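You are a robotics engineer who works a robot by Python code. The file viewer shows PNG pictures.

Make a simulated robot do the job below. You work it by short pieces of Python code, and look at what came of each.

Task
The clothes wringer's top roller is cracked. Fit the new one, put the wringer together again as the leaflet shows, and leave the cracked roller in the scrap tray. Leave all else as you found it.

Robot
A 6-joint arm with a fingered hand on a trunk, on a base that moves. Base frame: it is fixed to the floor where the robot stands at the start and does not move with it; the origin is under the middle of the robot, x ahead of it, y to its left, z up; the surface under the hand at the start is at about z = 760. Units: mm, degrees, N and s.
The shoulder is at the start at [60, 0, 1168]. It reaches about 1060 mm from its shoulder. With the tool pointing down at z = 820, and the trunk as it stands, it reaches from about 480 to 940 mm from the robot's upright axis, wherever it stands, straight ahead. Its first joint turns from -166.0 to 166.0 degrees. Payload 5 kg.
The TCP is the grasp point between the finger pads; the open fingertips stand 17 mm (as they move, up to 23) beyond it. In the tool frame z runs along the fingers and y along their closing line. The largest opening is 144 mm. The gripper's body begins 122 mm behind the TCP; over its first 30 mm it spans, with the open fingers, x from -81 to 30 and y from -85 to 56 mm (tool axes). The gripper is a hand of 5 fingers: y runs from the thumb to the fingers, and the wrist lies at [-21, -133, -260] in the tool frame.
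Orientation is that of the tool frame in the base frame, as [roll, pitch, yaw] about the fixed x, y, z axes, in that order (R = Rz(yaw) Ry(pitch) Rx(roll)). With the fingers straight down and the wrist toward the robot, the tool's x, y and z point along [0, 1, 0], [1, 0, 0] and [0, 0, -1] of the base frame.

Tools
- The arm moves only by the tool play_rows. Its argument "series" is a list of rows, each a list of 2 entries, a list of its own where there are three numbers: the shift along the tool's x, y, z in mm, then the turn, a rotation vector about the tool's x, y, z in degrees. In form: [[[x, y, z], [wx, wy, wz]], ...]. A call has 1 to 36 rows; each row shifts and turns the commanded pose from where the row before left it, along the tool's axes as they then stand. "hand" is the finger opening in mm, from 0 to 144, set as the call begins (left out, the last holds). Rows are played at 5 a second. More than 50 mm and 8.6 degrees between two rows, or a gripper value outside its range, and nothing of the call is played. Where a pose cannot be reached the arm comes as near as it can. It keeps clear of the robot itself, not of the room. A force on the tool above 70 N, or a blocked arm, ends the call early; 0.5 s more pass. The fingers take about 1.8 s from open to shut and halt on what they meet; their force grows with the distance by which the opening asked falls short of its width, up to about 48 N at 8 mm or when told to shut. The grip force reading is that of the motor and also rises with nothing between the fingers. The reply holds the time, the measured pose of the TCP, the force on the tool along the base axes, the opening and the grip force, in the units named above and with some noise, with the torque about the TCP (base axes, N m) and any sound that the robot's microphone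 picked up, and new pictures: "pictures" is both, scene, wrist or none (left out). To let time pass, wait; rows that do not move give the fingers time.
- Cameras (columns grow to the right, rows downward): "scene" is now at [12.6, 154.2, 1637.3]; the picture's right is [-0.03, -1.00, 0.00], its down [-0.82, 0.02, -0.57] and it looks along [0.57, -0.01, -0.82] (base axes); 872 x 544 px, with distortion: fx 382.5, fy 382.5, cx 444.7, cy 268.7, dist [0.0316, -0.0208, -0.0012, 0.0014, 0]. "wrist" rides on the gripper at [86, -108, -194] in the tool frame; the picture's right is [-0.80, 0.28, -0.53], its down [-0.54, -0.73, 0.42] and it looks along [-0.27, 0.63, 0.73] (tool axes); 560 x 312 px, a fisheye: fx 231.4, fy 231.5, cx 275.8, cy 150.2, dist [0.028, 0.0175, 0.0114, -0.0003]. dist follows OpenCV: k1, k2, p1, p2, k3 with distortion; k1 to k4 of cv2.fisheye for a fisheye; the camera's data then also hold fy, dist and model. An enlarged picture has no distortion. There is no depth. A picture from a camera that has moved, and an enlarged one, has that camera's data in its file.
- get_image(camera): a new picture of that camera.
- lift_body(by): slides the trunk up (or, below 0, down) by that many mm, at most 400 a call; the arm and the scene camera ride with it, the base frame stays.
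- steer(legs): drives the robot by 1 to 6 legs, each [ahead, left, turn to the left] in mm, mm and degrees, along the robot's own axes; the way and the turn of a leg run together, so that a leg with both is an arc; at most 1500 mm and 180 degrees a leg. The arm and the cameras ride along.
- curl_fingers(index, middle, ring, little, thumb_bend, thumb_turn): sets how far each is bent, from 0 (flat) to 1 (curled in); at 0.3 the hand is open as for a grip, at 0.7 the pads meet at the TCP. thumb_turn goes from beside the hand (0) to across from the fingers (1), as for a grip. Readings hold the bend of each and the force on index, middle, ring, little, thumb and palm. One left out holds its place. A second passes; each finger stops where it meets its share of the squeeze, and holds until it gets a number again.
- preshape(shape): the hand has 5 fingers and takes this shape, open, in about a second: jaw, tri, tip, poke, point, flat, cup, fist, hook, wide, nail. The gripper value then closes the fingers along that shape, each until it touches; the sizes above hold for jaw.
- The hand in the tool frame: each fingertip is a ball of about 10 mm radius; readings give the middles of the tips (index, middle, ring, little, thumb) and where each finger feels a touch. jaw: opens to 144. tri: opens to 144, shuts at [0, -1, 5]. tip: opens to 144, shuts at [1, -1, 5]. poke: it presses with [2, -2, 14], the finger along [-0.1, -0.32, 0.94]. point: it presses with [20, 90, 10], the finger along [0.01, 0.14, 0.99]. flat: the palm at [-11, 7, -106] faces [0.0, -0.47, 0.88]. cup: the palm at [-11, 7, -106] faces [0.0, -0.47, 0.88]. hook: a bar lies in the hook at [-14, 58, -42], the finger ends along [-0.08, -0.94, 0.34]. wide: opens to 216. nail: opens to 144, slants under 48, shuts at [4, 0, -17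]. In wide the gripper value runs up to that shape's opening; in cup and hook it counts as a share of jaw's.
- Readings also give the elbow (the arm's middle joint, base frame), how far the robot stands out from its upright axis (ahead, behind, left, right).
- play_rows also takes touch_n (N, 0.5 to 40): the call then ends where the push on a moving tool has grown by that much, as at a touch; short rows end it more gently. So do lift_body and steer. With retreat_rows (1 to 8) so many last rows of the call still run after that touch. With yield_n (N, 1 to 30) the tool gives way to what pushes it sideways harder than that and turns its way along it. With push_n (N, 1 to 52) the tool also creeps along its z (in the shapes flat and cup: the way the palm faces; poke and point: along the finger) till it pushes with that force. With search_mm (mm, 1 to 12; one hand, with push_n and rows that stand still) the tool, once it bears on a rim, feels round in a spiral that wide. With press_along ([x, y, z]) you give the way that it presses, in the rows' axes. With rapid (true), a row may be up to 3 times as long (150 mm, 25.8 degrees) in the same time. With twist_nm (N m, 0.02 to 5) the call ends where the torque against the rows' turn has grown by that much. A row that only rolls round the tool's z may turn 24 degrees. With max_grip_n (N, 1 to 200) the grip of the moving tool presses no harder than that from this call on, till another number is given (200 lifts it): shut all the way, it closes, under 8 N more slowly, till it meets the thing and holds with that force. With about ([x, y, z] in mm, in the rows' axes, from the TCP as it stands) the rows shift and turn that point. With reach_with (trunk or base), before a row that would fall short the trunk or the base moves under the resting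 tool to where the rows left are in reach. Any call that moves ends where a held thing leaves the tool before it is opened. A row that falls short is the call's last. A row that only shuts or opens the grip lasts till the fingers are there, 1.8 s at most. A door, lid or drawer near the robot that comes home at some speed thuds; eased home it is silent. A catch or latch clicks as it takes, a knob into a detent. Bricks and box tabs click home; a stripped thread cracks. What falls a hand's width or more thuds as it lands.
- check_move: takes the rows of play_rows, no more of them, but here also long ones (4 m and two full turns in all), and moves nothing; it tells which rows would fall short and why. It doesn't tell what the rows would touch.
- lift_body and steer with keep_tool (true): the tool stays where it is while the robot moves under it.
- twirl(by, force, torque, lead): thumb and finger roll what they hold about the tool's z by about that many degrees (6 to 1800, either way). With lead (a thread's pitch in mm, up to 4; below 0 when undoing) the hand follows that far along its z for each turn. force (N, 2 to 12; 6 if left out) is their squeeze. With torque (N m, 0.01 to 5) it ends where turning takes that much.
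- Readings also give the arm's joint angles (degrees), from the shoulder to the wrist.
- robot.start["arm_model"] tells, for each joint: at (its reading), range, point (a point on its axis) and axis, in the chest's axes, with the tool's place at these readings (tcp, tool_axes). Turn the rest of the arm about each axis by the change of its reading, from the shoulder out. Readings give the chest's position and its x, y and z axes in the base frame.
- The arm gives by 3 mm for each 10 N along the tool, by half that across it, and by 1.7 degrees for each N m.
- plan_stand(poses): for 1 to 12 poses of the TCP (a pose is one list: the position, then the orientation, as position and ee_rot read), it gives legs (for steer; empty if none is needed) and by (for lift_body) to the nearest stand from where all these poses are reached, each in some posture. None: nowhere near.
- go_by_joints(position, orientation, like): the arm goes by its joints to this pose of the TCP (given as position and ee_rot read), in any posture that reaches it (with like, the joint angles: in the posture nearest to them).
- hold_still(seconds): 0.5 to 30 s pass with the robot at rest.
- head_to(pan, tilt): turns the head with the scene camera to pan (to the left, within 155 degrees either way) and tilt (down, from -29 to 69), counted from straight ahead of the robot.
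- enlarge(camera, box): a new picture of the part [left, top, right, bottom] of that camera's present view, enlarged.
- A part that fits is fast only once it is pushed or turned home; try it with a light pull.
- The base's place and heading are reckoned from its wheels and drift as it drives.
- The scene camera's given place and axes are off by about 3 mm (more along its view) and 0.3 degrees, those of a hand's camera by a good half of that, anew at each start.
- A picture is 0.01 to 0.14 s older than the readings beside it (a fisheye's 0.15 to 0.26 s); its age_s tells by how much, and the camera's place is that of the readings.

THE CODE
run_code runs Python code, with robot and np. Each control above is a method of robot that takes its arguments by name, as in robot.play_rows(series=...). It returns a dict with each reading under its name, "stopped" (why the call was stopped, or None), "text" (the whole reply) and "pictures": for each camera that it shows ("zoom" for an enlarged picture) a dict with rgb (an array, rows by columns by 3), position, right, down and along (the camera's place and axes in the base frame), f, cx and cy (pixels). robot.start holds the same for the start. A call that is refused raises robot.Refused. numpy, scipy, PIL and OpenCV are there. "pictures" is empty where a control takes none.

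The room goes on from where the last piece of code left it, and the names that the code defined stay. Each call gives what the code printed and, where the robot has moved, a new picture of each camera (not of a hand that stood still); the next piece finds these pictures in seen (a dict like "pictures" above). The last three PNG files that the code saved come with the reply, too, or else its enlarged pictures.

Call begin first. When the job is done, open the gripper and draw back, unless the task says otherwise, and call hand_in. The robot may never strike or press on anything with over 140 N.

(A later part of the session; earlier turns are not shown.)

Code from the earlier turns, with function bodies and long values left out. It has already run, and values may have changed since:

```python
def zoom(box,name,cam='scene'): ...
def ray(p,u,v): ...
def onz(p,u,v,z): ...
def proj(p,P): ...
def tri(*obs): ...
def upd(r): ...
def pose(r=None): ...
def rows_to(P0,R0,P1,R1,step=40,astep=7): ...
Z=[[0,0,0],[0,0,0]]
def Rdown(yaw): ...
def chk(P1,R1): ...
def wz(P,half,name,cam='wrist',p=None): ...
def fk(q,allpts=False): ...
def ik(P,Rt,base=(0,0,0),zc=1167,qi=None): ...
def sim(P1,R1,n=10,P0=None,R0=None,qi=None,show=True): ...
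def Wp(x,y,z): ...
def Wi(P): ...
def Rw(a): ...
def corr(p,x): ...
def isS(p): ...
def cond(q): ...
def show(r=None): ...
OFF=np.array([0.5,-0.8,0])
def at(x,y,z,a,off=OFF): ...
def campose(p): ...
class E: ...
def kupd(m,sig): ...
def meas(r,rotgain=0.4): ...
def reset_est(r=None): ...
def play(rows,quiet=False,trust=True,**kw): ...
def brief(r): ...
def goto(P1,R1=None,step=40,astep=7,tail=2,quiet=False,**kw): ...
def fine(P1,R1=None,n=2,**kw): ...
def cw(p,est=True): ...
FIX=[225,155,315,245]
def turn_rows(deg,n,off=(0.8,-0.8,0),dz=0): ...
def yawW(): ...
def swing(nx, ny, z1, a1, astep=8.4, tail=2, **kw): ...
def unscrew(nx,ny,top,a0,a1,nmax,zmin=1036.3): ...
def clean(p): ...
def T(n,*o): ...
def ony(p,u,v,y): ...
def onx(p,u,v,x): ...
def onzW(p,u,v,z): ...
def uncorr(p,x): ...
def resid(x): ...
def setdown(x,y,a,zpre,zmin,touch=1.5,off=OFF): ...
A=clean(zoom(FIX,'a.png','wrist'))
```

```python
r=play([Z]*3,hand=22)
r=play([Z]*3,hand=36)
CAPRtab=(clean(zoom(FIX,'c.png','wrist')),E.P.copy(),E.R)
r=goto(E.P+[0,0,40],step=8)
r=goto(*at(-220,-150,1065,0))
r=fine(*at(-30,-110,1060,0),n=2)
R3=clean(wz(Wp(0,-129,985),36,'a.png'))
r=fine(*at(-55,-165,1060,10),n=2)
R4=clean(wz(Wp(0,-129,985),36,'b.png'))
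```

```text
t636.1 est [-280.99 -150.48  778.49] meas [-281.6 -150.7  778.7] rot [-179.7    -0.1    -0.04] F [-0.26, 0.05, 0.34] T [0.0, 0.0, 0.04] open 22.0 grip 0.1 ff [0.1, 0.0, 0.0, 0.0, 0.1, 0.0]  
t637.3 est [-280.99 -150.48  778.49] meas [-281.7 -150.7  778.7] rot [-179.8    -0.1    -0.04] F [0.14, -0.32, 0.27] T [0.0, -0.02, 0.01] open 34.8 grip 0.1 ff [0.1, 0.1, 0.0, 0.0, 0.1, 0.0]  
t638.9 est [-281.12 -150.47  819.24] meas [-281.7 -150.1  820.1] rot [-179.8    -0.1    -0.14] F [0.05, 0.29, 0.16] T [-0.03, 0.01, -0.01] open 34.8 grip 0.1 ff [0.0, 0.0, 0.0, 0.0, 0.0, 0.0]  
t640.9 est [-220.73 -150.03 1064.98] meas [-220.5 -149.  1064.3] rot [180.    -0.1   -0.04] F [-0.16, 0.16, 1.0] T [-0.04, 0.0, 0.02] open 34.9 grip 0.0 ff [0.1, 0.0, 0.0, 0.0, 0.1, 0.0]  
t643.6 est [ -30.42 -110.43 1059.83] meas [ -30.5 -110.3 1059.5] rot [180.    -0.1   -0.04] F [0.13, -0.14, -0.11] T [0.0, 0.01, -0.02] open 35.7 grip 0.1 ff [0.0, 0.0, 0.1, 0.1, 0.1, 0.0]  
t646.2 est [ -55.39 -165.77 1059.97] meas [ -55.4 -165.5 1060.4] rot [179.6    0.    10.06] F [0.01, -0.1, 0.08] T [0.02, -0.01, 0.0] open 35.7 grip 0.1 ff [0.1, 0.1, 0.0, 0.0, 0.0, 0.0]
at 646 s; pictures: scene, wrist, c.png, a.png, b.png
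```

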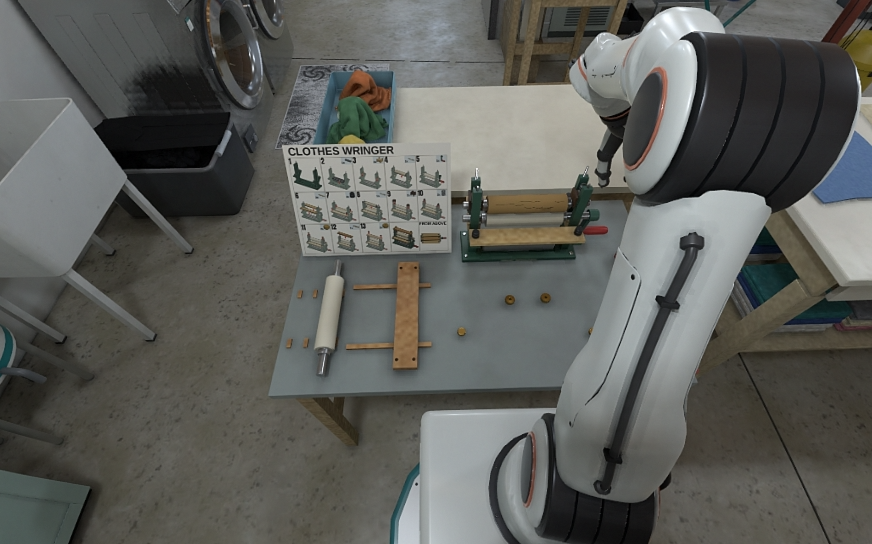

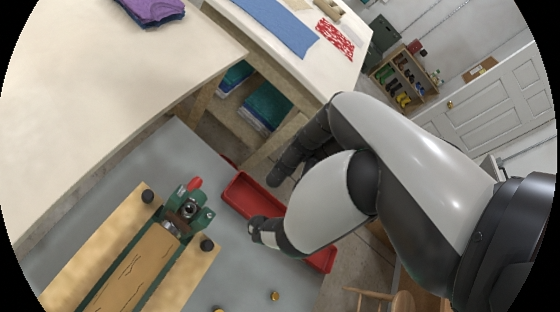

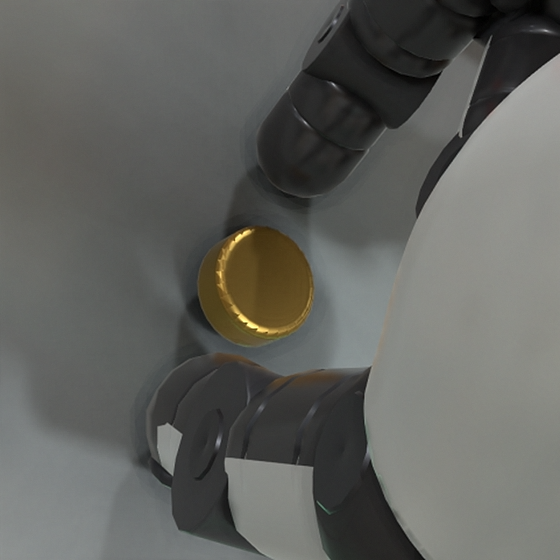

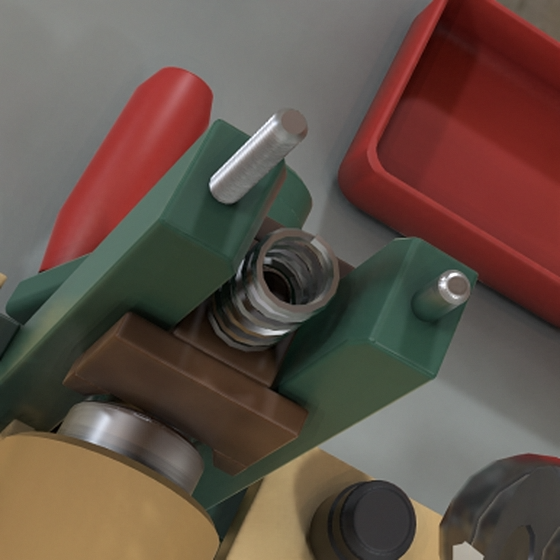

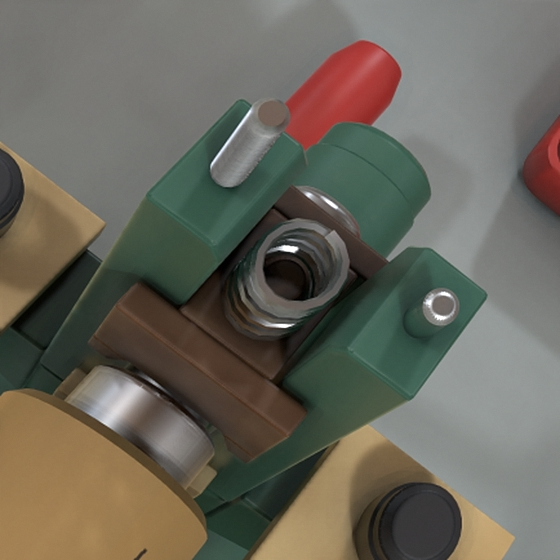

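```python
T('spr',(R3,298,268),(R4,302,264));T('stud',(R3,293,121),(R4,271,113));T('pin',(R3,455,287),(R4,441,305))
print([onzW(R4,u,v,991) for u,v in [(256,266),(349,264),(302,218),(302,309)]])
print('peg',onzW(R4,285,279,970))
r=fine(*at(0.0,-129.5,1052,0),n=2,hand=38)
r=goto(*at(0.0,-129.5,1015,0),step=4,touch_n=2)
r=goto(*at(0.0,-129.5,990.5,0),step=3,touch_n=2)
r=fine(*at(0.0,-129.5,990.5,0),n=1)
A=clean(zoom(FIX,'a.png','wrist'))
print(proj(A,[Wp(0,-129.4,991),Wp(19.3,-129.3,1031.6),Wp(-20.5,-129.3,1013.6)]))
```

```text
spr [   0.9 -127.   995.6] [0.6, 0.6]
stud [  19.8 -128.2 1035. ] [0.4, 0.4]
pin [ -19.5 -128.  1016.7] [0.3, 0.3]
[array([   5.96, -123.25,  991.  ]), array([  -5.76, -132.77,  991.  ]), array([   5.46, -133.99,  991.  ]), array([  -4.49, -122.31,  991.  ])]
peg [   0.2  -130.89  970.  ]
t648.5 est [  -0.52 -130.46 1052.07] meas [  -1.5 -131.8 1051.8] rot [180.     0.1    0.16] F [0.02, -0.01, 0.1] T [0.02, 0.01, 0.0] open 37.0 grip 0.1 ff [0.1, 0.0, 0.0, 0.1, 0.0, 0.0]  
t651.1 est [  -0.48 -130.56 1015.02] meas [  -0.7 -132.3 1015.1] rot [-179.9     0.2    -0.34] F [-0.03, -0.13, 0.11] T [0.05, 0.01, 0.01] open 37.0 grip 0.0 ff [0.1, 0.0, 0.1, 0.0, 0.0, 0.1]  
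t653.5 est [  -0.37 -130.54  990.71] meas [  -0.9 -131.6  991.8] rot [-179.9     0.2    -0.24] F [0.18, 0.32, -0.01] T [-0.04, 0.03, 0.0] open 37.0 grip 0.1 ff [0.1, 0.0, 0.1, 0.1, 0.1, 0.1]  
t654.4 est [  -0.53 -130.33  990.62] meas [  -1.  -131.3  991.9] rot [180.     0.1    0.06] F [0.16, 0.13, 0.03] T [0.03, -0.01, -0.01] open 37.0 grip 0.1 ff [0.0, 0.0, 0.1, 0.1, 0.0, 0.0]  
[[280.64 267.11]
 [316.08 132.46]
 [449.09 290.96]]
at 654 s; pictures: scene, wrist, a.png
```

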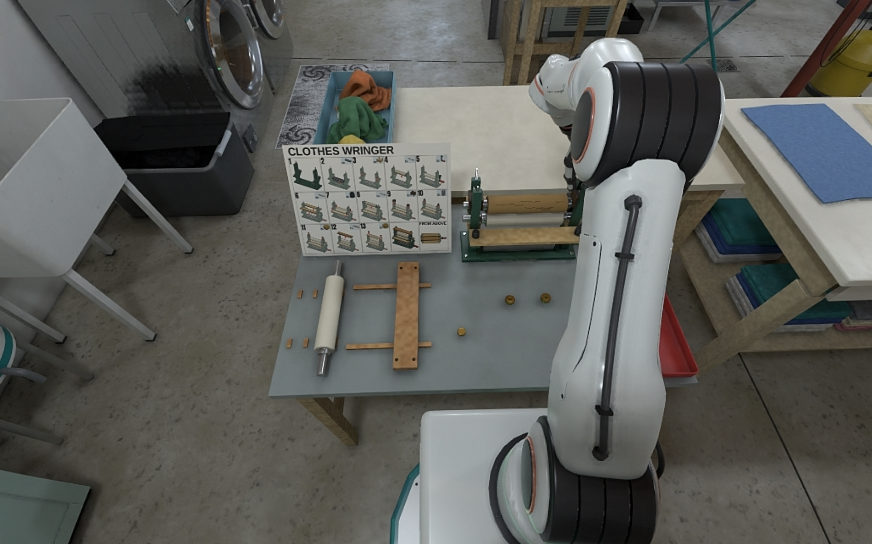

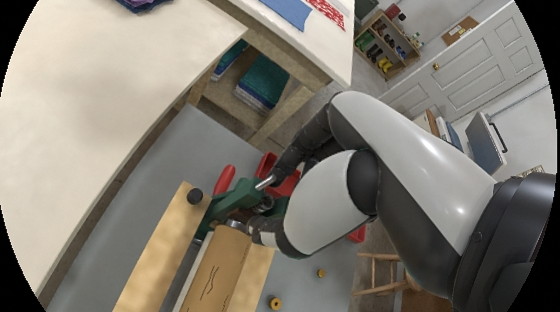

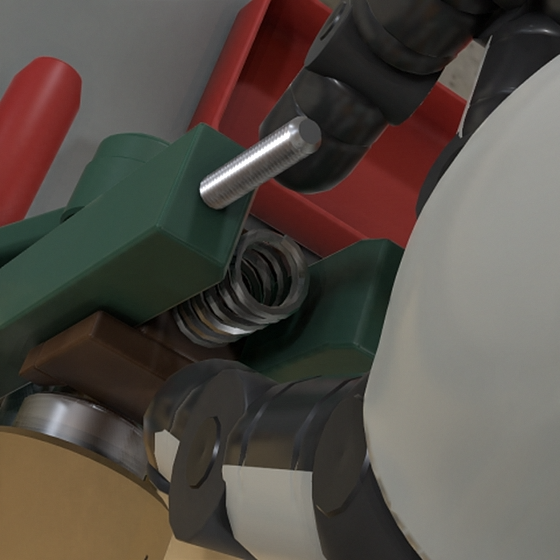

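```python
r=play([[[0.9,0.3,0.5],[0,0,0]],Z,Z],trust=False)
r=play([Z]*3,hand=0,max_grip_n=5,trust=False); show()
r=play([Z]*3,trust=False); show()
SPRR0=(clean(zoom(FIX,'a.png','wrist')),E.P.copy(),E.R)
```

```text
t655.1 est [   0.37 -130.63  990.12] meas [  -1.3 -130.9  989.1] rot [180.     0.1    0.06] F [-0.13, -0.02, -0.14] T [-0.01, 0.0, 0.01] open 37.0 grip 0.0 ff [0.0, 0.0, 0.0, 0.0, 0.1, 0.0]  
t657.2 est [   0.37 -130.63  990.12] meas [  -1.3 -130.9  989.2] rot [180.     0.1    0.06] F [0.11, -0.08, 0.26] T [0.0, 0.01, 0.03] open 12.5 grip 4.2 ff [5.3, 0.0, 0.0, 0.1, 5.3, 0.1]  
W [  -1.34 -130.94  989.2 ] yaw 0.1 tips [1.7, 14.2, 5.0] [0.1, -19.6, 3.8] touch [[0.6, 7.9, 5.9], None, None, None, [2.1, -11.4, 4.1]] mean [0.11, -0.08, 0.26] q [6.6, 37.2, 0.0, 83.3, -62.9, 73.0, 84.3]
t658.0 est [   0.37 -130.63  990.12] meas [  -1.3 -130.9  989.2] rot [180.     0.1    0.06] F [-0.02, -0.04, 0.05] T [-0.03, -0.02, 0.0] open 12.5 grip 5.1 ff [5.3, 0.0, 0.0, 0.0, 5.3, 0.0]  
W [  -1.34 -130.94  989.2 ] yaw 0.1 tips [1.7, 14.2, 5.0] [0.1, -19.6, 3.8] touch [[1.1, 7.4, 6.9], None, None, None, [2.7, -10.7, 3.9]] mean [-0.02, -0.04, 0.05] q [6.6, 37.2, 0.0, 83.3, -62.9, 73.0, 84.3]
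at 658 s; pictures: scene, wrist, a.png
```

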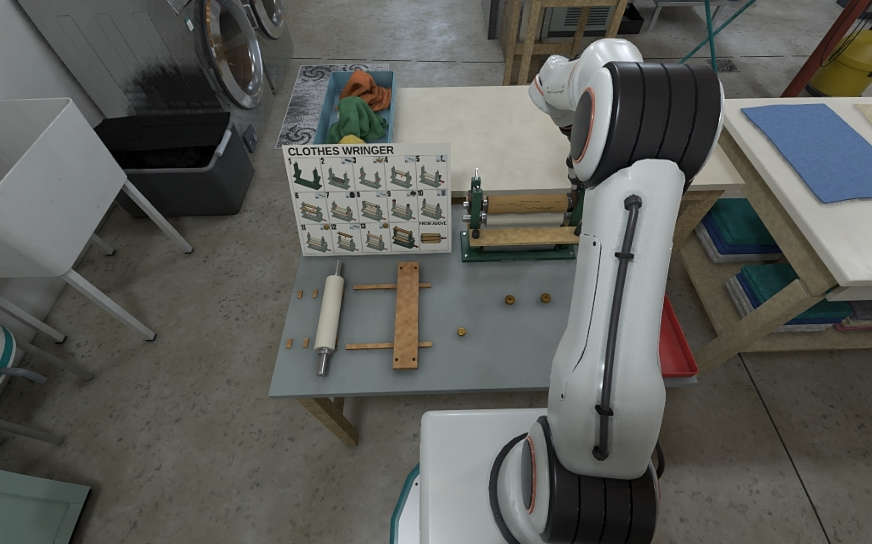

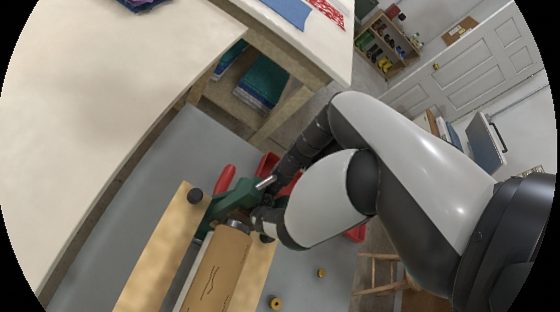

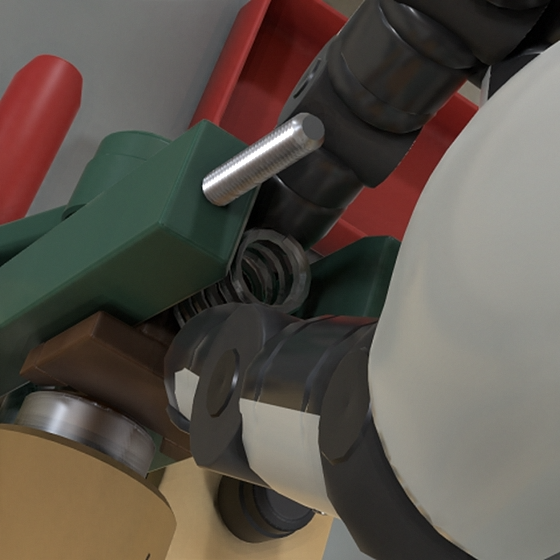

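```python
r=play([[[0,0,-1.5],[0,0,0]]]*8+[Z]*3,touch_n=3)
A=clean(zoom(FIX,'a.png','wrist'))
r=play([[[0,0,-2.5],[0,0,0]]]*12+[Z]*3,touch_n=3); show()
SPRRheld=clean(zoom(FIX,'c.png','wrist'))
```

```text
t660.4 est [   0.23 -130.76 1002.12] meas [   0.3 -131.8 1002.3] rot [180.     0.1    0.06] F [-0.06, 0.16, 0.26] T [0.03, 0.02, -0.04] open 12.5 grip 5.1 ff [5.2, 0.0, 0.0, 0.1, 5.3, 0.0]  
t663.6 est [   0.2  -130.77 1032.13] meas [  -0.1 -131.3 1032.6] rot [180.     0.1    0.06] F [0.38, 0.1, 0.1] T [0.0, -0.03, 0.0] open 12.5 grip 4.5 ff [5.3, 0.1, 0.0, 0.0, 5.3, 0.0]  
W [  -0.1  -131.33 1032.6 ] yaw 0.1 tips [1.7, 14.2, 5.0] [0.1, -19.6, 3.8] touch [[0.8, 6.7, 4.8], None, None, None, [1.8, -11.5, 4.4]] mean [0.38, 0.1, 0.1] q [6.6, 34.5, 0.0, 81.3, -62.8, 77.3, 79.3]
at 664 s; pictures: scene, wrist, a.png, c.png
```

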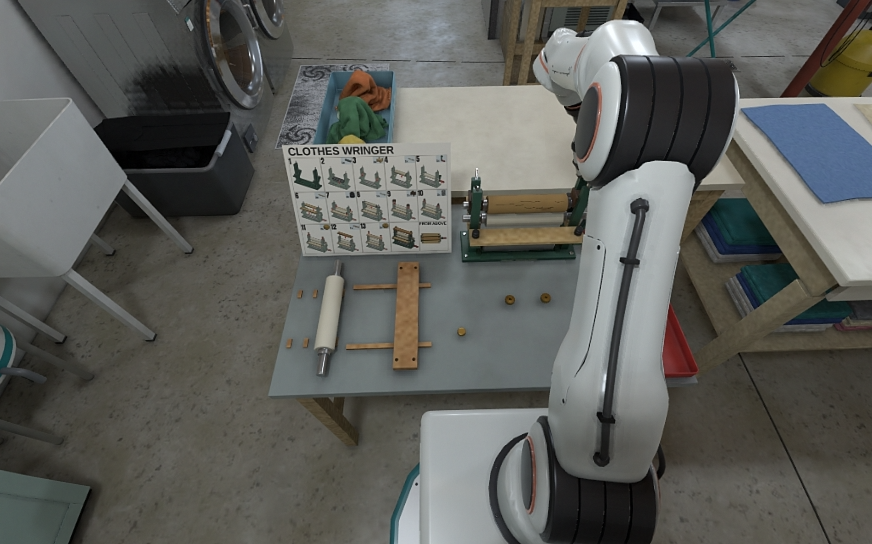

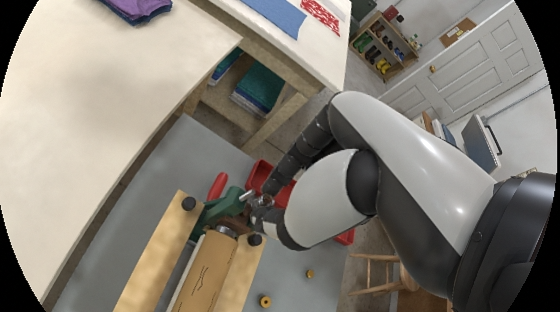

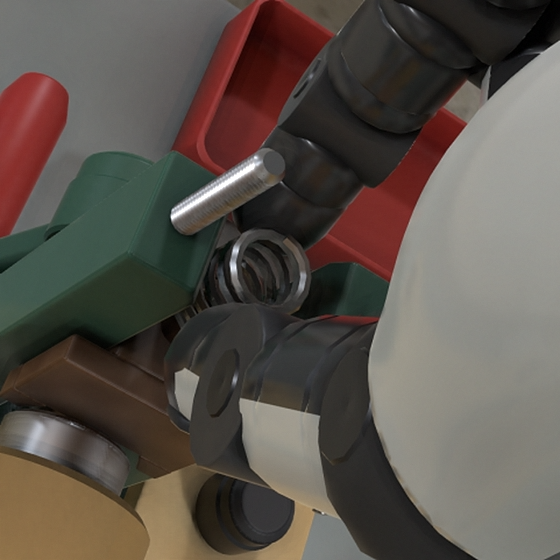

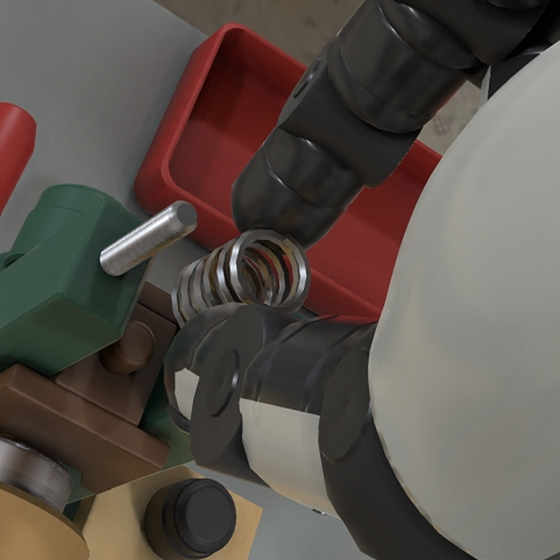

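```python
r=goto(E.P+[0,0,50],step=12)
r=goto(*at(-220,-150,1060,0),step=30)
r=setdown(-236,-150,0,794,778,touch=1.2)
A=clean(zoom(FIX,'a.png','wrist'))
```

```text
t665.1 est [  -0.   -130.93 1082.12] meas [  -1.5 -131.1 1081.9] rot [180.     0.1    0.06] F [-0.15, -0.17, 0.33] T [0.0, -0.02, -0.01] open 12.5 grip 5.1 ff [5.4, 0.1, 0.0, 0.0, 5.3, 0.0]  
t667.7 est [-220.59 -150.67 1059.75] meas [-221.2 -150.8 1059.3] rot [180.     0.1    0.06] F [-0.5, -0.23, -0.05] T [0.01, 0.01, 0.01] open 13.0 grip 4.8 ff [4.9, 0.0, 0.0, 0.0, 5.0, 0.0]  
t670.0 est [-236.43 -151.52  807.73] meas [-236.3 -151.8  806.5] rot [180.     0.1    0.06] F [0.29, -0.01, -1.18] T [-0.02, -0.03, 0.03] open 13.4 grip 4.8 ff [4.8, 0.0, 0.0, 0.0, 4.6, 0.1]  
t670.9 est [-236.42 -151.15  793.97] meas [-236.2 -151.1  794. ] rot [180.     0.1    0.06] F [0.16, -0.22, -0.49] T [0.01, 0.02, 0.01] open 13.4 grip 5.0 ff [4.8, 0.0, 0.0, 0.1, 4.7, 0.2]  
t674.2 est [-236.48 -150.91  783.  ] meas [-236.1 -151.1  783. ] rot [180.     0.1    0.06] F [0.0, -0.4, 1.3] T [0.0, 0.01, -0.03] open 13.7 grip 4.4 ff [4.9, 0.0, 0.1, 0.1, 4.9, 0.0] STOP: stopped in row 14: the force on the tool changed by as much as was asked; the commanded pose now lies on the row's line, as far along as the tool got 
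t675.1 est [-236.48 -150.91  783.  ] meas [-236.1 -151.1  783. ] rot [180.     0.1    0.06] F [-0.06, -0.26, 0.92] T [0.01, 0.03, -0.04] open 13.7 grip 4.7 ff [4.9, 0.1, 0.1, 0.1, 4.8, 0.1]  
W [-236.13 -151.05  783.  ] yaw 0.1 tips [0.6, 14.0, 5.8] [-1.2, -18.4, 3.5] touch [[0.8, 6.7, 6.2], None, None, None, [2.1, -10.0, 3.3]] mean [-0.06, -0.26, 0.92] q [13.7, 36.6, 0.0, 127.7, -93.6, 41.9, 142.7]
at 675 s; pictures: scene, wrist, a.png
```

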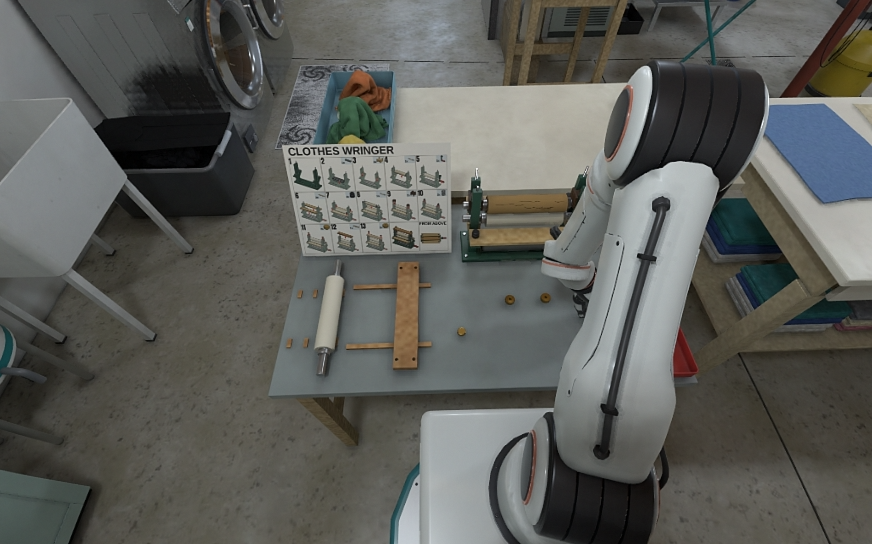

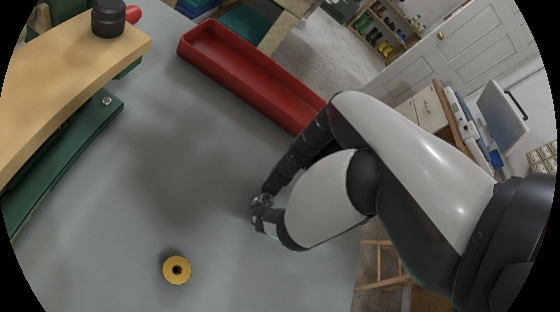

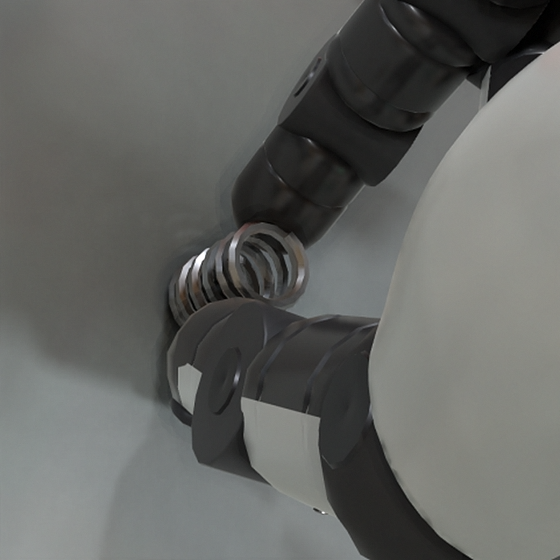

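```python
r=play([[[0,0,-0.4],[0,0,0]],Z,Z],trust=False)
r=play([Z]*3,hand=19)
A=clean(zoom(FIX,'a.png','wrist'))
r=play([Z]*3,hand=34)
SPRRtab=(clean(zoom(FIX,'c.png','wrist')),E.P.copy(),E.R)
r=goto(E.P+[0,0,45],step=8)
A=clean(wz(Wp(-250,-150,770),45,'b.png'))
```

```text
t675.8 est [-236.48 -150.91  783.4 ] meas [-236.4 -151.1  783.3] rot [180.     0.1    0.06] F [-0.24, -0.11, -0.17] T [0.0, 0.03, 0.02] open 13.7 grip 5.0 ff [5.0, 0.0, 0.0, 0.0, 4.7, 0.1]  
t677.0 est [-236.42 -150.91  783.71] meas [-236.4 -151.1  783.3] rot [180.     0.1    0.06] F [-0.06, 0.12, -0.01] T [0.0, -0.01, -0.01] open 17.0 grip 0.1 ff [0.0, 0.1, 0.0, 0.1, 0.1, 0.0]  
t678.5 est [-236.42 -150.91  783.71] meas [-236.4 -151.1  783.4] rot [180.     0.1    0.06] F [0.1, -0.09, -0.03] T [-0.01, 0.0, 0.0] open 35.3 grip 0.0 ff [0.0, 0.0, 0.0, 0.0, 0.0, 0.0]  
t680.3 est [-236.48 -151.    828.54] meas [-236.4 -152.1  827.8] rot [180.     0.1    0.06] F [-0.3, 0.12, 0.49] T [-0.01, -0.01, 0.0] open 35.3 grip 0.0 ff [0.0, 0.1, 0.0, 0.0, 0.0, 0.0]
at 680 s; pictures: scene, wrist, a.png, c.png, b.png
```

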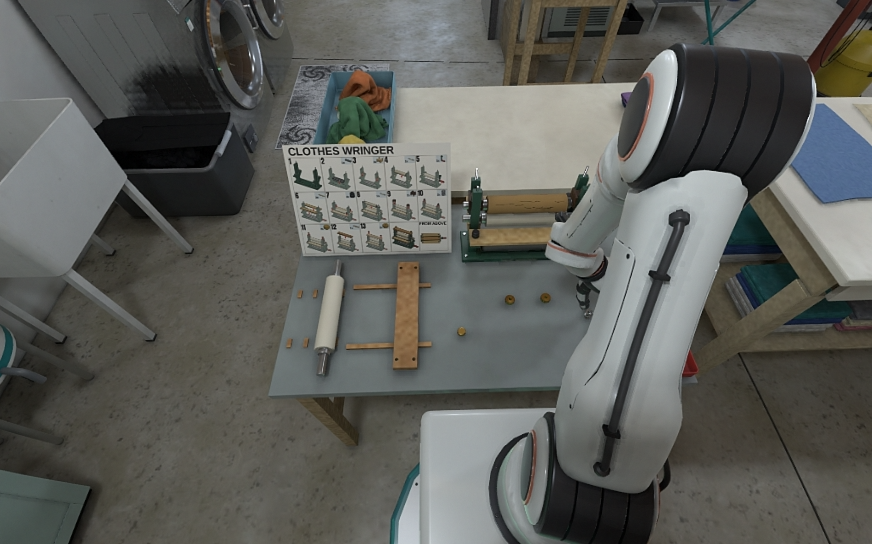

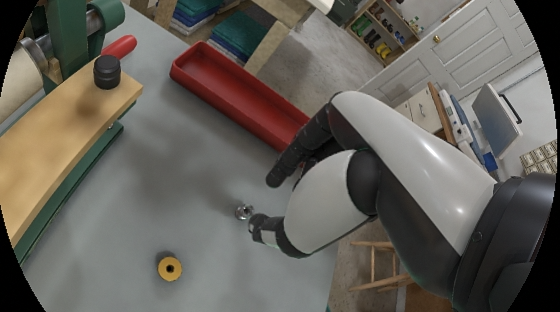

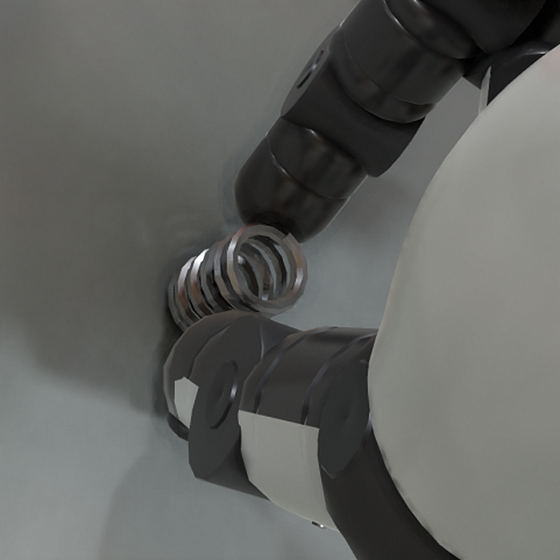

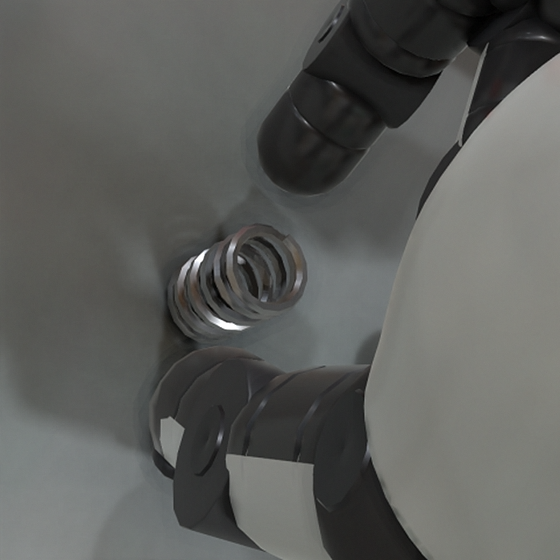

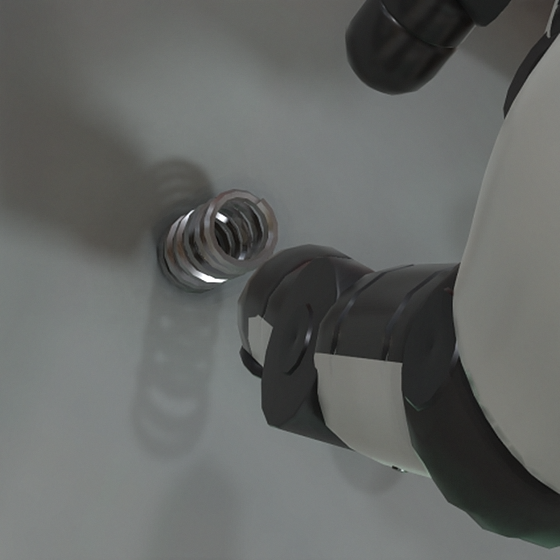

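```python
Sx=cw(robot.get_image(camera='scene')['pictures']['scene'])
print('leaflet top',ony(Sx,450,143,189),ony(Sx,283,145,611))
r=goto(*at(-220,-150,1070,0))
r=goto(*at(-40,130,1070,0),hand=38)
r=fine(*at(0.0,130,1052,0),n=2,hand=38)
r=goto(*at(0.0,130,1015,0),step=4,touch_n=2)
r=goto(*at(0.0,130,990.3,0),step=3,touch_n=2)
r=fine(*at(0.0,130,990.3,0),n=1)
A=clean(zoom(FIX,'a.png','wrist'))
print(proj(A,[Wp(0,130,990),Wp(19.4,130.1,1031.6)]))
```

```text
leaflet top [ 111.25  189.   1035.94] [ 145.4   611.   1014.85]
t682.3 est [-221.09 -151.   1070.24] meas [-221.4 -150.9 1069.6] rot [179.9   -0.2   -0.14] F [-0.08, 0.33, 0.82] T [-0.01, -0.03, -0.01] open 35.3 grip 0.1 ff [0.1, 0.0, 0.0, 0.0, 0.0, 0.0]  
t685.3 est [ -40.77  129.21 1071.03] meas [ -42.   128.4 1071.6] rot [179.9   -0.2   -0.14] F [0.13, 0.54, 0.21] T [0.03, -0.02, -0.01] open 36.4 grip 0.1 ff [0.1, 0.1, 0.1, 0.0, 0.0, 0.1]  
t687.3 est [  -0.5  129.2 1052. ] meas [  -1.3  128.5 1052.2] rot [179.9   -0.2   -0.14] F [0.0, 0.05, 0.05] T [0.01, 0.02, 0.01] open 36.4 grip 0.0 ff [0.0, 0.1, 0.0, 0.0, 0.1, 0.0]  
t689.9 est [  -0.22  129.06 1015.29] meas [   0.6  127.1 1015.5] rot [179.9   -0.2   -0.14] F [-0.26, -0.04, -0.31] T [-0.03, -0.01, -0.01] open 36.4 grip 0.0 ff [0.1, 0.0, 0.0, 0.0, 0.0, 0.1]  
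t692.3 est [ -0.41 129.11 990.17] meas [ -0.9 128.5 989.8] rot [179.8    0.4    0.56] F [0.16, -0.02, 0.0] T [0.03, -0.02, 0.02] open 36.4 grip 0.1 ff [0.0, 0.1, 0.0, 0.1, 0.0, 0.0]  
t693.2 est [ -0.58 129.08 990.29] meas [ -0.5 128.6 989.9] rot [-179.7     0.     -0.04] F [0.37, 0.14, 0.03] T [0.02, 0.01, -0.01] open 36.4 grip 0.1 ff [0.1, 0.0, 0.0, 0.0, 0.0, 0.1]  
[[278.52 267.97]
 [316.14 131.64]]
at 693 s; pictures: scene, wrist, a.png
```

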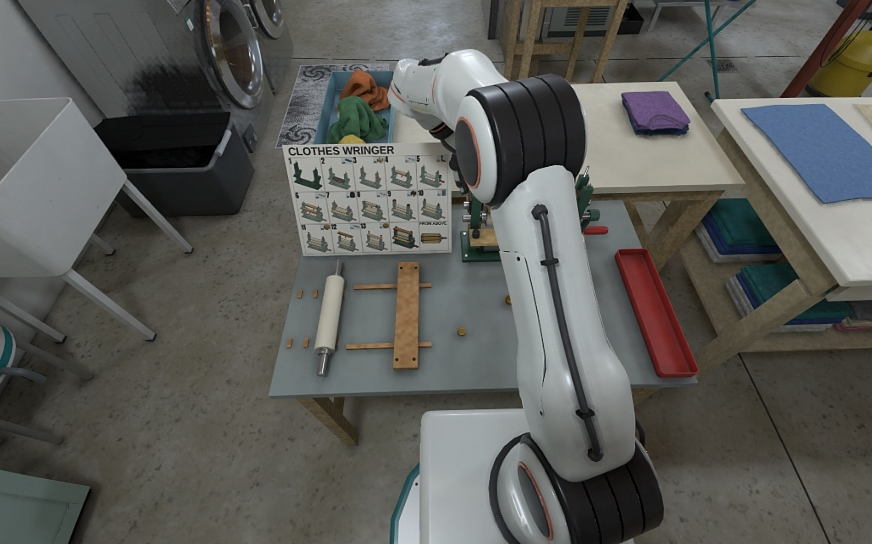

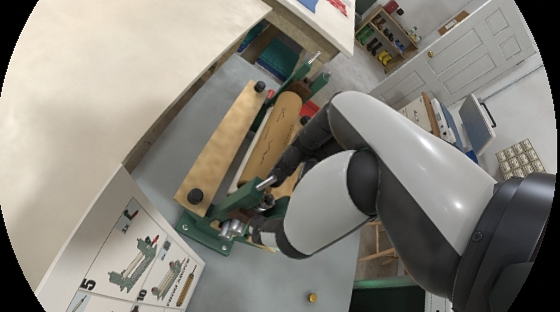

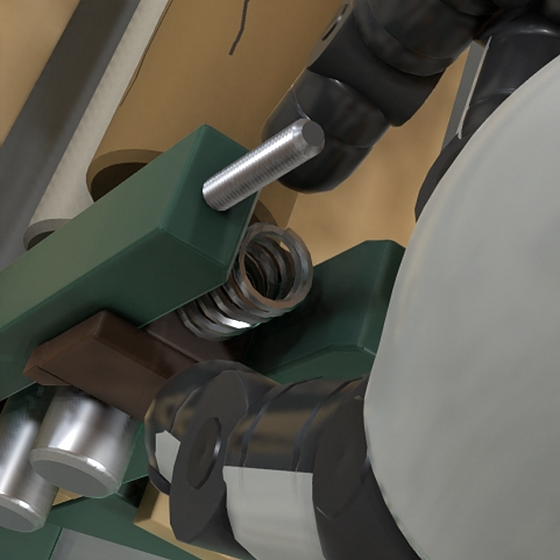

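```python
r=play([Z]*3,hand=0,max_grip_n=5,trust=False); show()
SPRL0=(clean(zoom(FIX,'a.png','wrist')),E.P.copy(),E.R)
assert 8<r['opening']<18
r=play([[[0,0,-1.5],[0,0,0]]]*8+[Z]*3,touch_n=3)
assert not r['stopped']
r=play([[[0,0,-2.5],[0,0,0]]]*12+[Z]*3,touch_n=3); show()
SPRLheld=clean(zoom(FIX,'c.png','wrist'))
```

```text
t695.1 est [ -0.58 129.08 990.29] meas [ -0.6 128.6 989.8] rot [-179.7     0.     -0.04] F [0.05, -0.15, 0.11] T [-0.04, 0.01, 0.0] open 12.5 grip 5.0 ff [5.0, 0.0, 0.0, 0.0, 5.0, 0.0]  
W [ -0.63 128.59 989.8 ] yaw -0.0 tips [0.7, 13.7, 6.1] [0.1, -20.9, 4.0] touch [[1.3, 5.9, 6.1], None, None, None, [0.8, -12.7, 3.9]] mean [0.05, -0.15, 0.11] q [-16.9, 40.6, 0.0, 77.4, -63.3, 91.7, 92.6]
t697.5 est [  -0.43  129.14 1002.36] meas [   0.8  129.3 1002.8] rot [-179.7     0.     -0.04] F [-0.13, -0.04, 0.1] T [0.01, 0.02, 0.02] open 13.2 grip 4.8 ff [5.4, 0.0, 0.0, 0.0, 5.2, 0.0]  
t700.7 est [  -0.49  128.87 1032.42] meas [  -0.3  128.2 1032.2] rot [-179.7     0.     -0.04] F [0.06, 0.06, 0.43] T [0.01, -0.01, 0.01] open 13.2 grip 4.8 ff [5.2, 0.0, 0.0, 0.0, 5.3, 0.0]  
W [  -0.34  128.18 1032.2 ] yaw -0.0 tips [0.7, 13.7, 6.1] [0.3, -19.5, 3.9] touch [[1.8, 5.3, 6.3], None, None, None, [1.4, -11.5, 4.3]] mean [0.06, 0.06, 0.43] q [-16.9, 37.9, 0.0, 75.7, -64.8, 96.4, 88.0]
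at 701 s; pictures: scene, wrist, a.png, c.png
```

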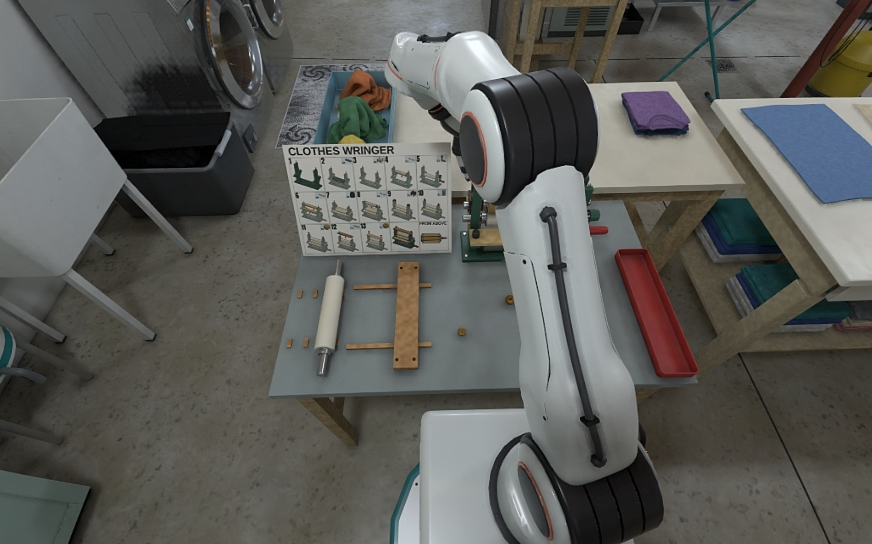

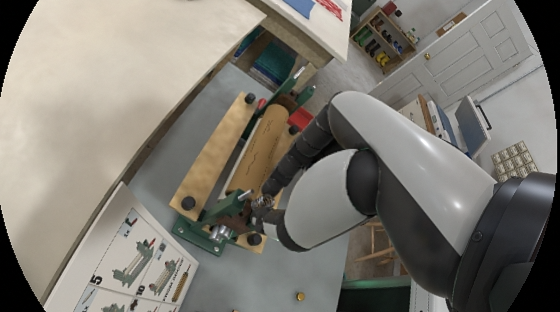

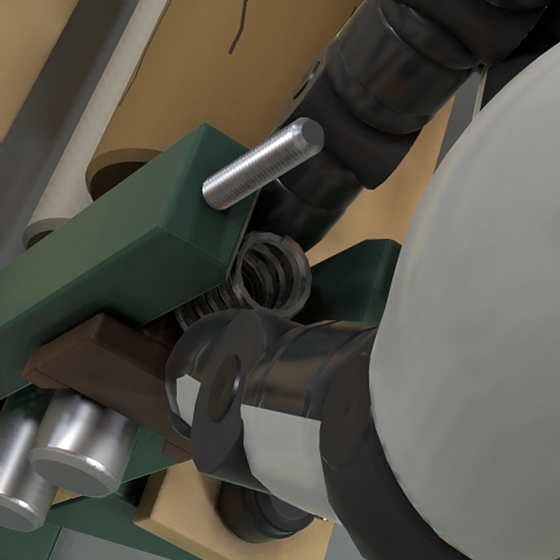

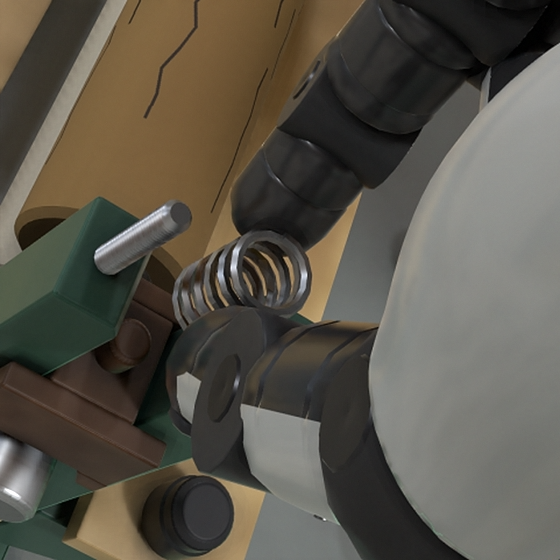

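```python
r=goto(E.P+[0,0,50],step=12)
r=goto(*at(-220,170,1060,0),step=30)
r=setdown(-232,172,0,792,778,touch=1.2)
A=clean(zoom(FIX,'a.png','wrist'))
```

```text
t702.2 est [  -0.56  128.69 1082.34] meas [  -1.   128.  1081.3] rot [-179.7     0.     -0.04] F [0.3, -0.25, 0.3] T [-0.02, 0.01, 0.0] open 13.2 grip 5.3 ff [5.4, 0.1, 0.0, 0.1, 5.3, 0.0]  
t704.4 est [-220.35  169.31 1060.11] meas [-221.6  169.5 1060. ] rot [179.6   -0.2    0.26] F [-0.66, -0.03, -0.45] T [0.0, -0.02, 0.02] open 13.2 grip 5.4 ff [5.2, 0.1, 0.0, 0.0, 5.2, 0.1]  
t706.7 est [-232.94  171.5   805.77] meas [-233.8  171.4  804.9] rot [-180.      0.2     0.06] F [0.34, 0.05, -1.39] T [0.01, -0.01, 0.04] open 12.8 grip 4.8 ff [4.8, 0.0, 0.1, 0.0, 4.7, 0.1]  
t707.5 est [-232.7   171.19  791.86] meas [-233.7  170.6  791.4] rot [-179.9     0.2     0.06] F [-0.03, 0.16, -0.26] T [-0.01, 0.0, -0.02] open 12.9 grip 4.5 ff [5.4, 0.1, 0.0, 0.0, 5.3, 0.1]  
t710.7 est [-232.58  171.2   783.31] meas [-233.4  170.9  783.3] rot [-179.9     0.2     0.06] F [0.3, 0.0, 0.9] T [-0.02, 0.01, -0.02] open 12.7 grip 4.4 ff [5.5, 0.0, 0.1, 0.1, 5.3, 0.1] STOP: stopped in row 13: the force on the tool changed by as much as was asked; the commanded pose now lies on the row's line, as far along as the tool got 
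t711.6 est [-232.58  171.2   783.31] meas [-233.4  170.9  783.3] rot [-179.9     0.2     0.06] F [-0.09, 0.12, 0.2] T [-0.02, 0.03, -0.01] open 12.7 grip 5.2 ff [5.5, 0.1, 0.0, 0.1, 5.5, 0.0]  
W [-233.39  170.92  783.3 ] yaw 0.1 tips [0.7, 13.7, 6.1] [0.4, -19.7, 4.3] touch [[2.4, 5.9, 5.9], None, None, None, [2.5, -11.9, 3.5]] mean [-0.09, 0.12, 0.2] q [-30.8, 40.2, 0.0, 118.4, -57.8, 59.2, 140.0]
at 712 s; pictures: scene, wrist, a.png
```

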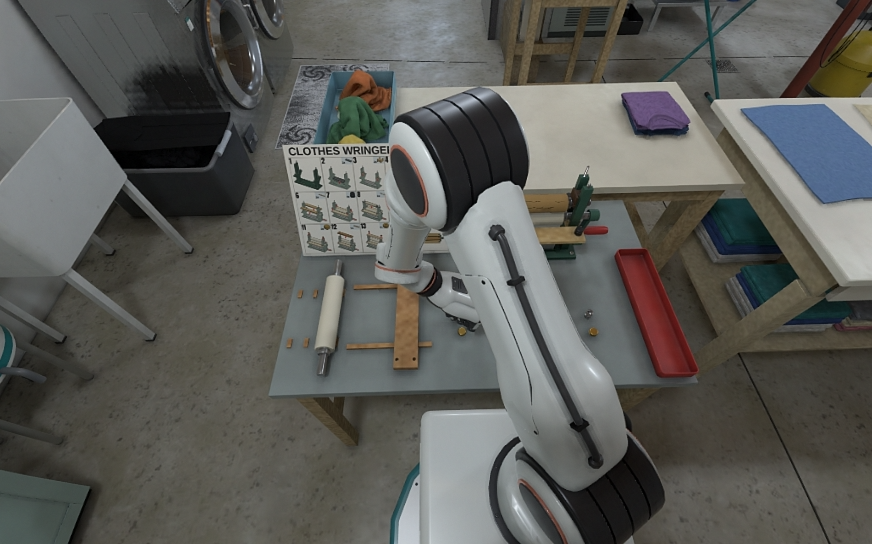

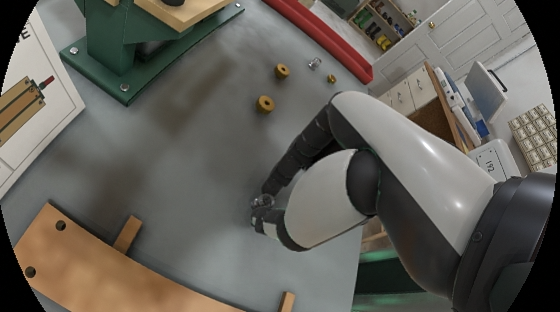

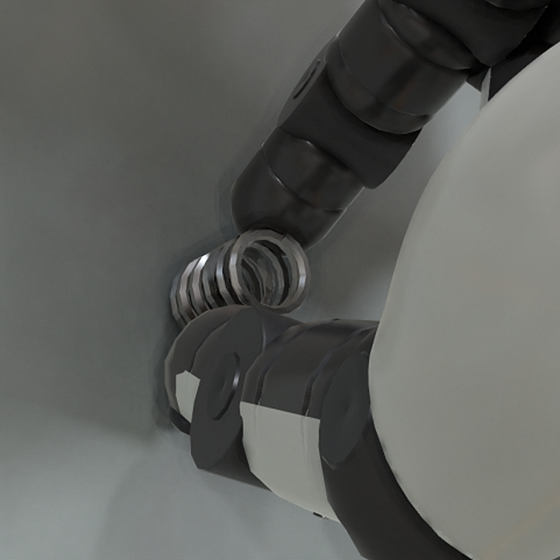

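```python
r=play([Z]*3,hand=19)
r=play([Z]*3,hand=34)
SPRLtab=(clean(zoom(FIX,'c.png','wrist')),E.P.copy(),E.R)
r=goto(E.P+[0,0,45],step=8)
r=goto(*at(-200,170,1100,0))
r=goto(*at(-120,200,1200,90))
r=goto(*at(-140,220,1380,180),tail=3)
r=upd(robot.head_to(pan=5,tilt=40))
r=upd(robot.preshape(shape='nail'))
r=play([Z]*4,hand=38); print(r['fingertips'],r['bend'])
N1=cw(wz(E.P+[0,0,30],70,'a.png','scene')); N1P=(E.P.copy(),E.R)
r=play([Z]*4,hand=10); print(r['fingertips'],r['bend'])
N2=cw(wz(E.P+[0,0,30],70,'b.png','scene'))
print(proj(N1,[E.P,E.P+[0,0,10],E.P+E.R.apply([0,10,0])]))
```

```text
t713.3 est [-232.62  171.05  783.43] meas [-233.4  170.9  783.2] rot [-179.9     0.2     0.06] F [-0.07, -0.22, 0.19] T [0.0, 0.01, -0.02] open 16.8 grip 0.0 ff [0.1, 0.0, 0.0, 0.0, 0.1, 0.0]  
t714.5 est [-232.62  171.05  783.43] meas [-233.4  170.9  783.2] rot [-179.9     0.2     0.06] F [-0.11, -0.04, -0.1] T [-0.01, -0.01, 0.0] open 31.0 grip 0.1 ff [0.1, 0.0, 0.1, 0.0, 0.0, 0.0]  
t716.2 est [-232.72  171.01  828.02] meas [-233.   170.2  827.1] rot [-179.9     0.2    -0.04] F [0.12, 0.12, 0.42] T [-0.01, 0.02, 0.02] open 31.0 grip 0.0 ff [0.0, 0.0, 0.1, 0.1, 0.0, 0.0]  
t718.1 est [-200.81  168.69 1099.86] meas [-201.7  167.5 1100.9] rot [-179.8     0.      0.06] F [-0.4, -0.34, 1.85] T [0.0, 0.0, -0.03] open 31.0 grip 0.0 ff [0.0, 0.0, 0.0, 0.0, 0.1, 0.0]  
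t721.2 est [-120.33  199.52 1200.34] meas [-120.5  199.7 1200.3] rot [179.7    0.1   90.16] F [0.44, 0.65, 0.53] T [0.01, 0.0, 0.01] open 31.0 grip 0.0 ff [0.0, 0.0, 0.0, 0.1, 0.0, 0.1]  
t724.8 est [-138.41  220.62 1380.62] meas [-137.5  221.4 1381.5] rot [ 179.5     0.3  -180.24] F [-0.78, -0.41, 0.47] T [0.02, 0.0, 0.02] open 31.0 grip 0.0 ff [0.1, 0.1, 0.1, 0.1, 0.0, 0.1]  
t729.6 est [-138.41  220.62 1380.62] meas [-137.6  221.3 1381.3] rot [ 179.8     0.   -180.24] F [0.12, 0.02, -0.06] T [0.0, -0.02, 0.02] open 39.0 grip 0.0 ff [0.1, 0.0, 0.1, 0.0, 0.0, 0.0]  
[[1.7, 30.6, -16.3], [-11.8, -4.6, -66.7], [-35.3, -10.2, -78.9], [-52.1, -11.9, -88.9], [2.1, -30.0, -17.7]] [0.7, 0.93, 0.95, 0.96, 0.48, 1.0]
t731.5 est [-138.41  220.62 1380.62] meas [-137.6  221.3 1381.3] rot [ 179.8     0.   -180.24] F [0.02, 0.26, -0.09] T [0.01, 0.01, 0.01] open 10.7 grip 0.1 ff [0.0, 0.0, 0.0, 0.1, 0.1, 0.0]  
[[5.0, 14.8, -16.8], [-13.8, -5.5, -67.3], [-35.3, -10.2, -78.9], [-52.1, -11.9, -88.9], [3.4, -17.1, -17.6]] [0.74, 0.93, 0.95, 0.96, 0.53, 1.0]
[[409.92 384.97]
 [412.42 347.09]
 [368.51 383.31]]
at 731 s; pictures: scene, wrist, c.png, a.png, b.png
```

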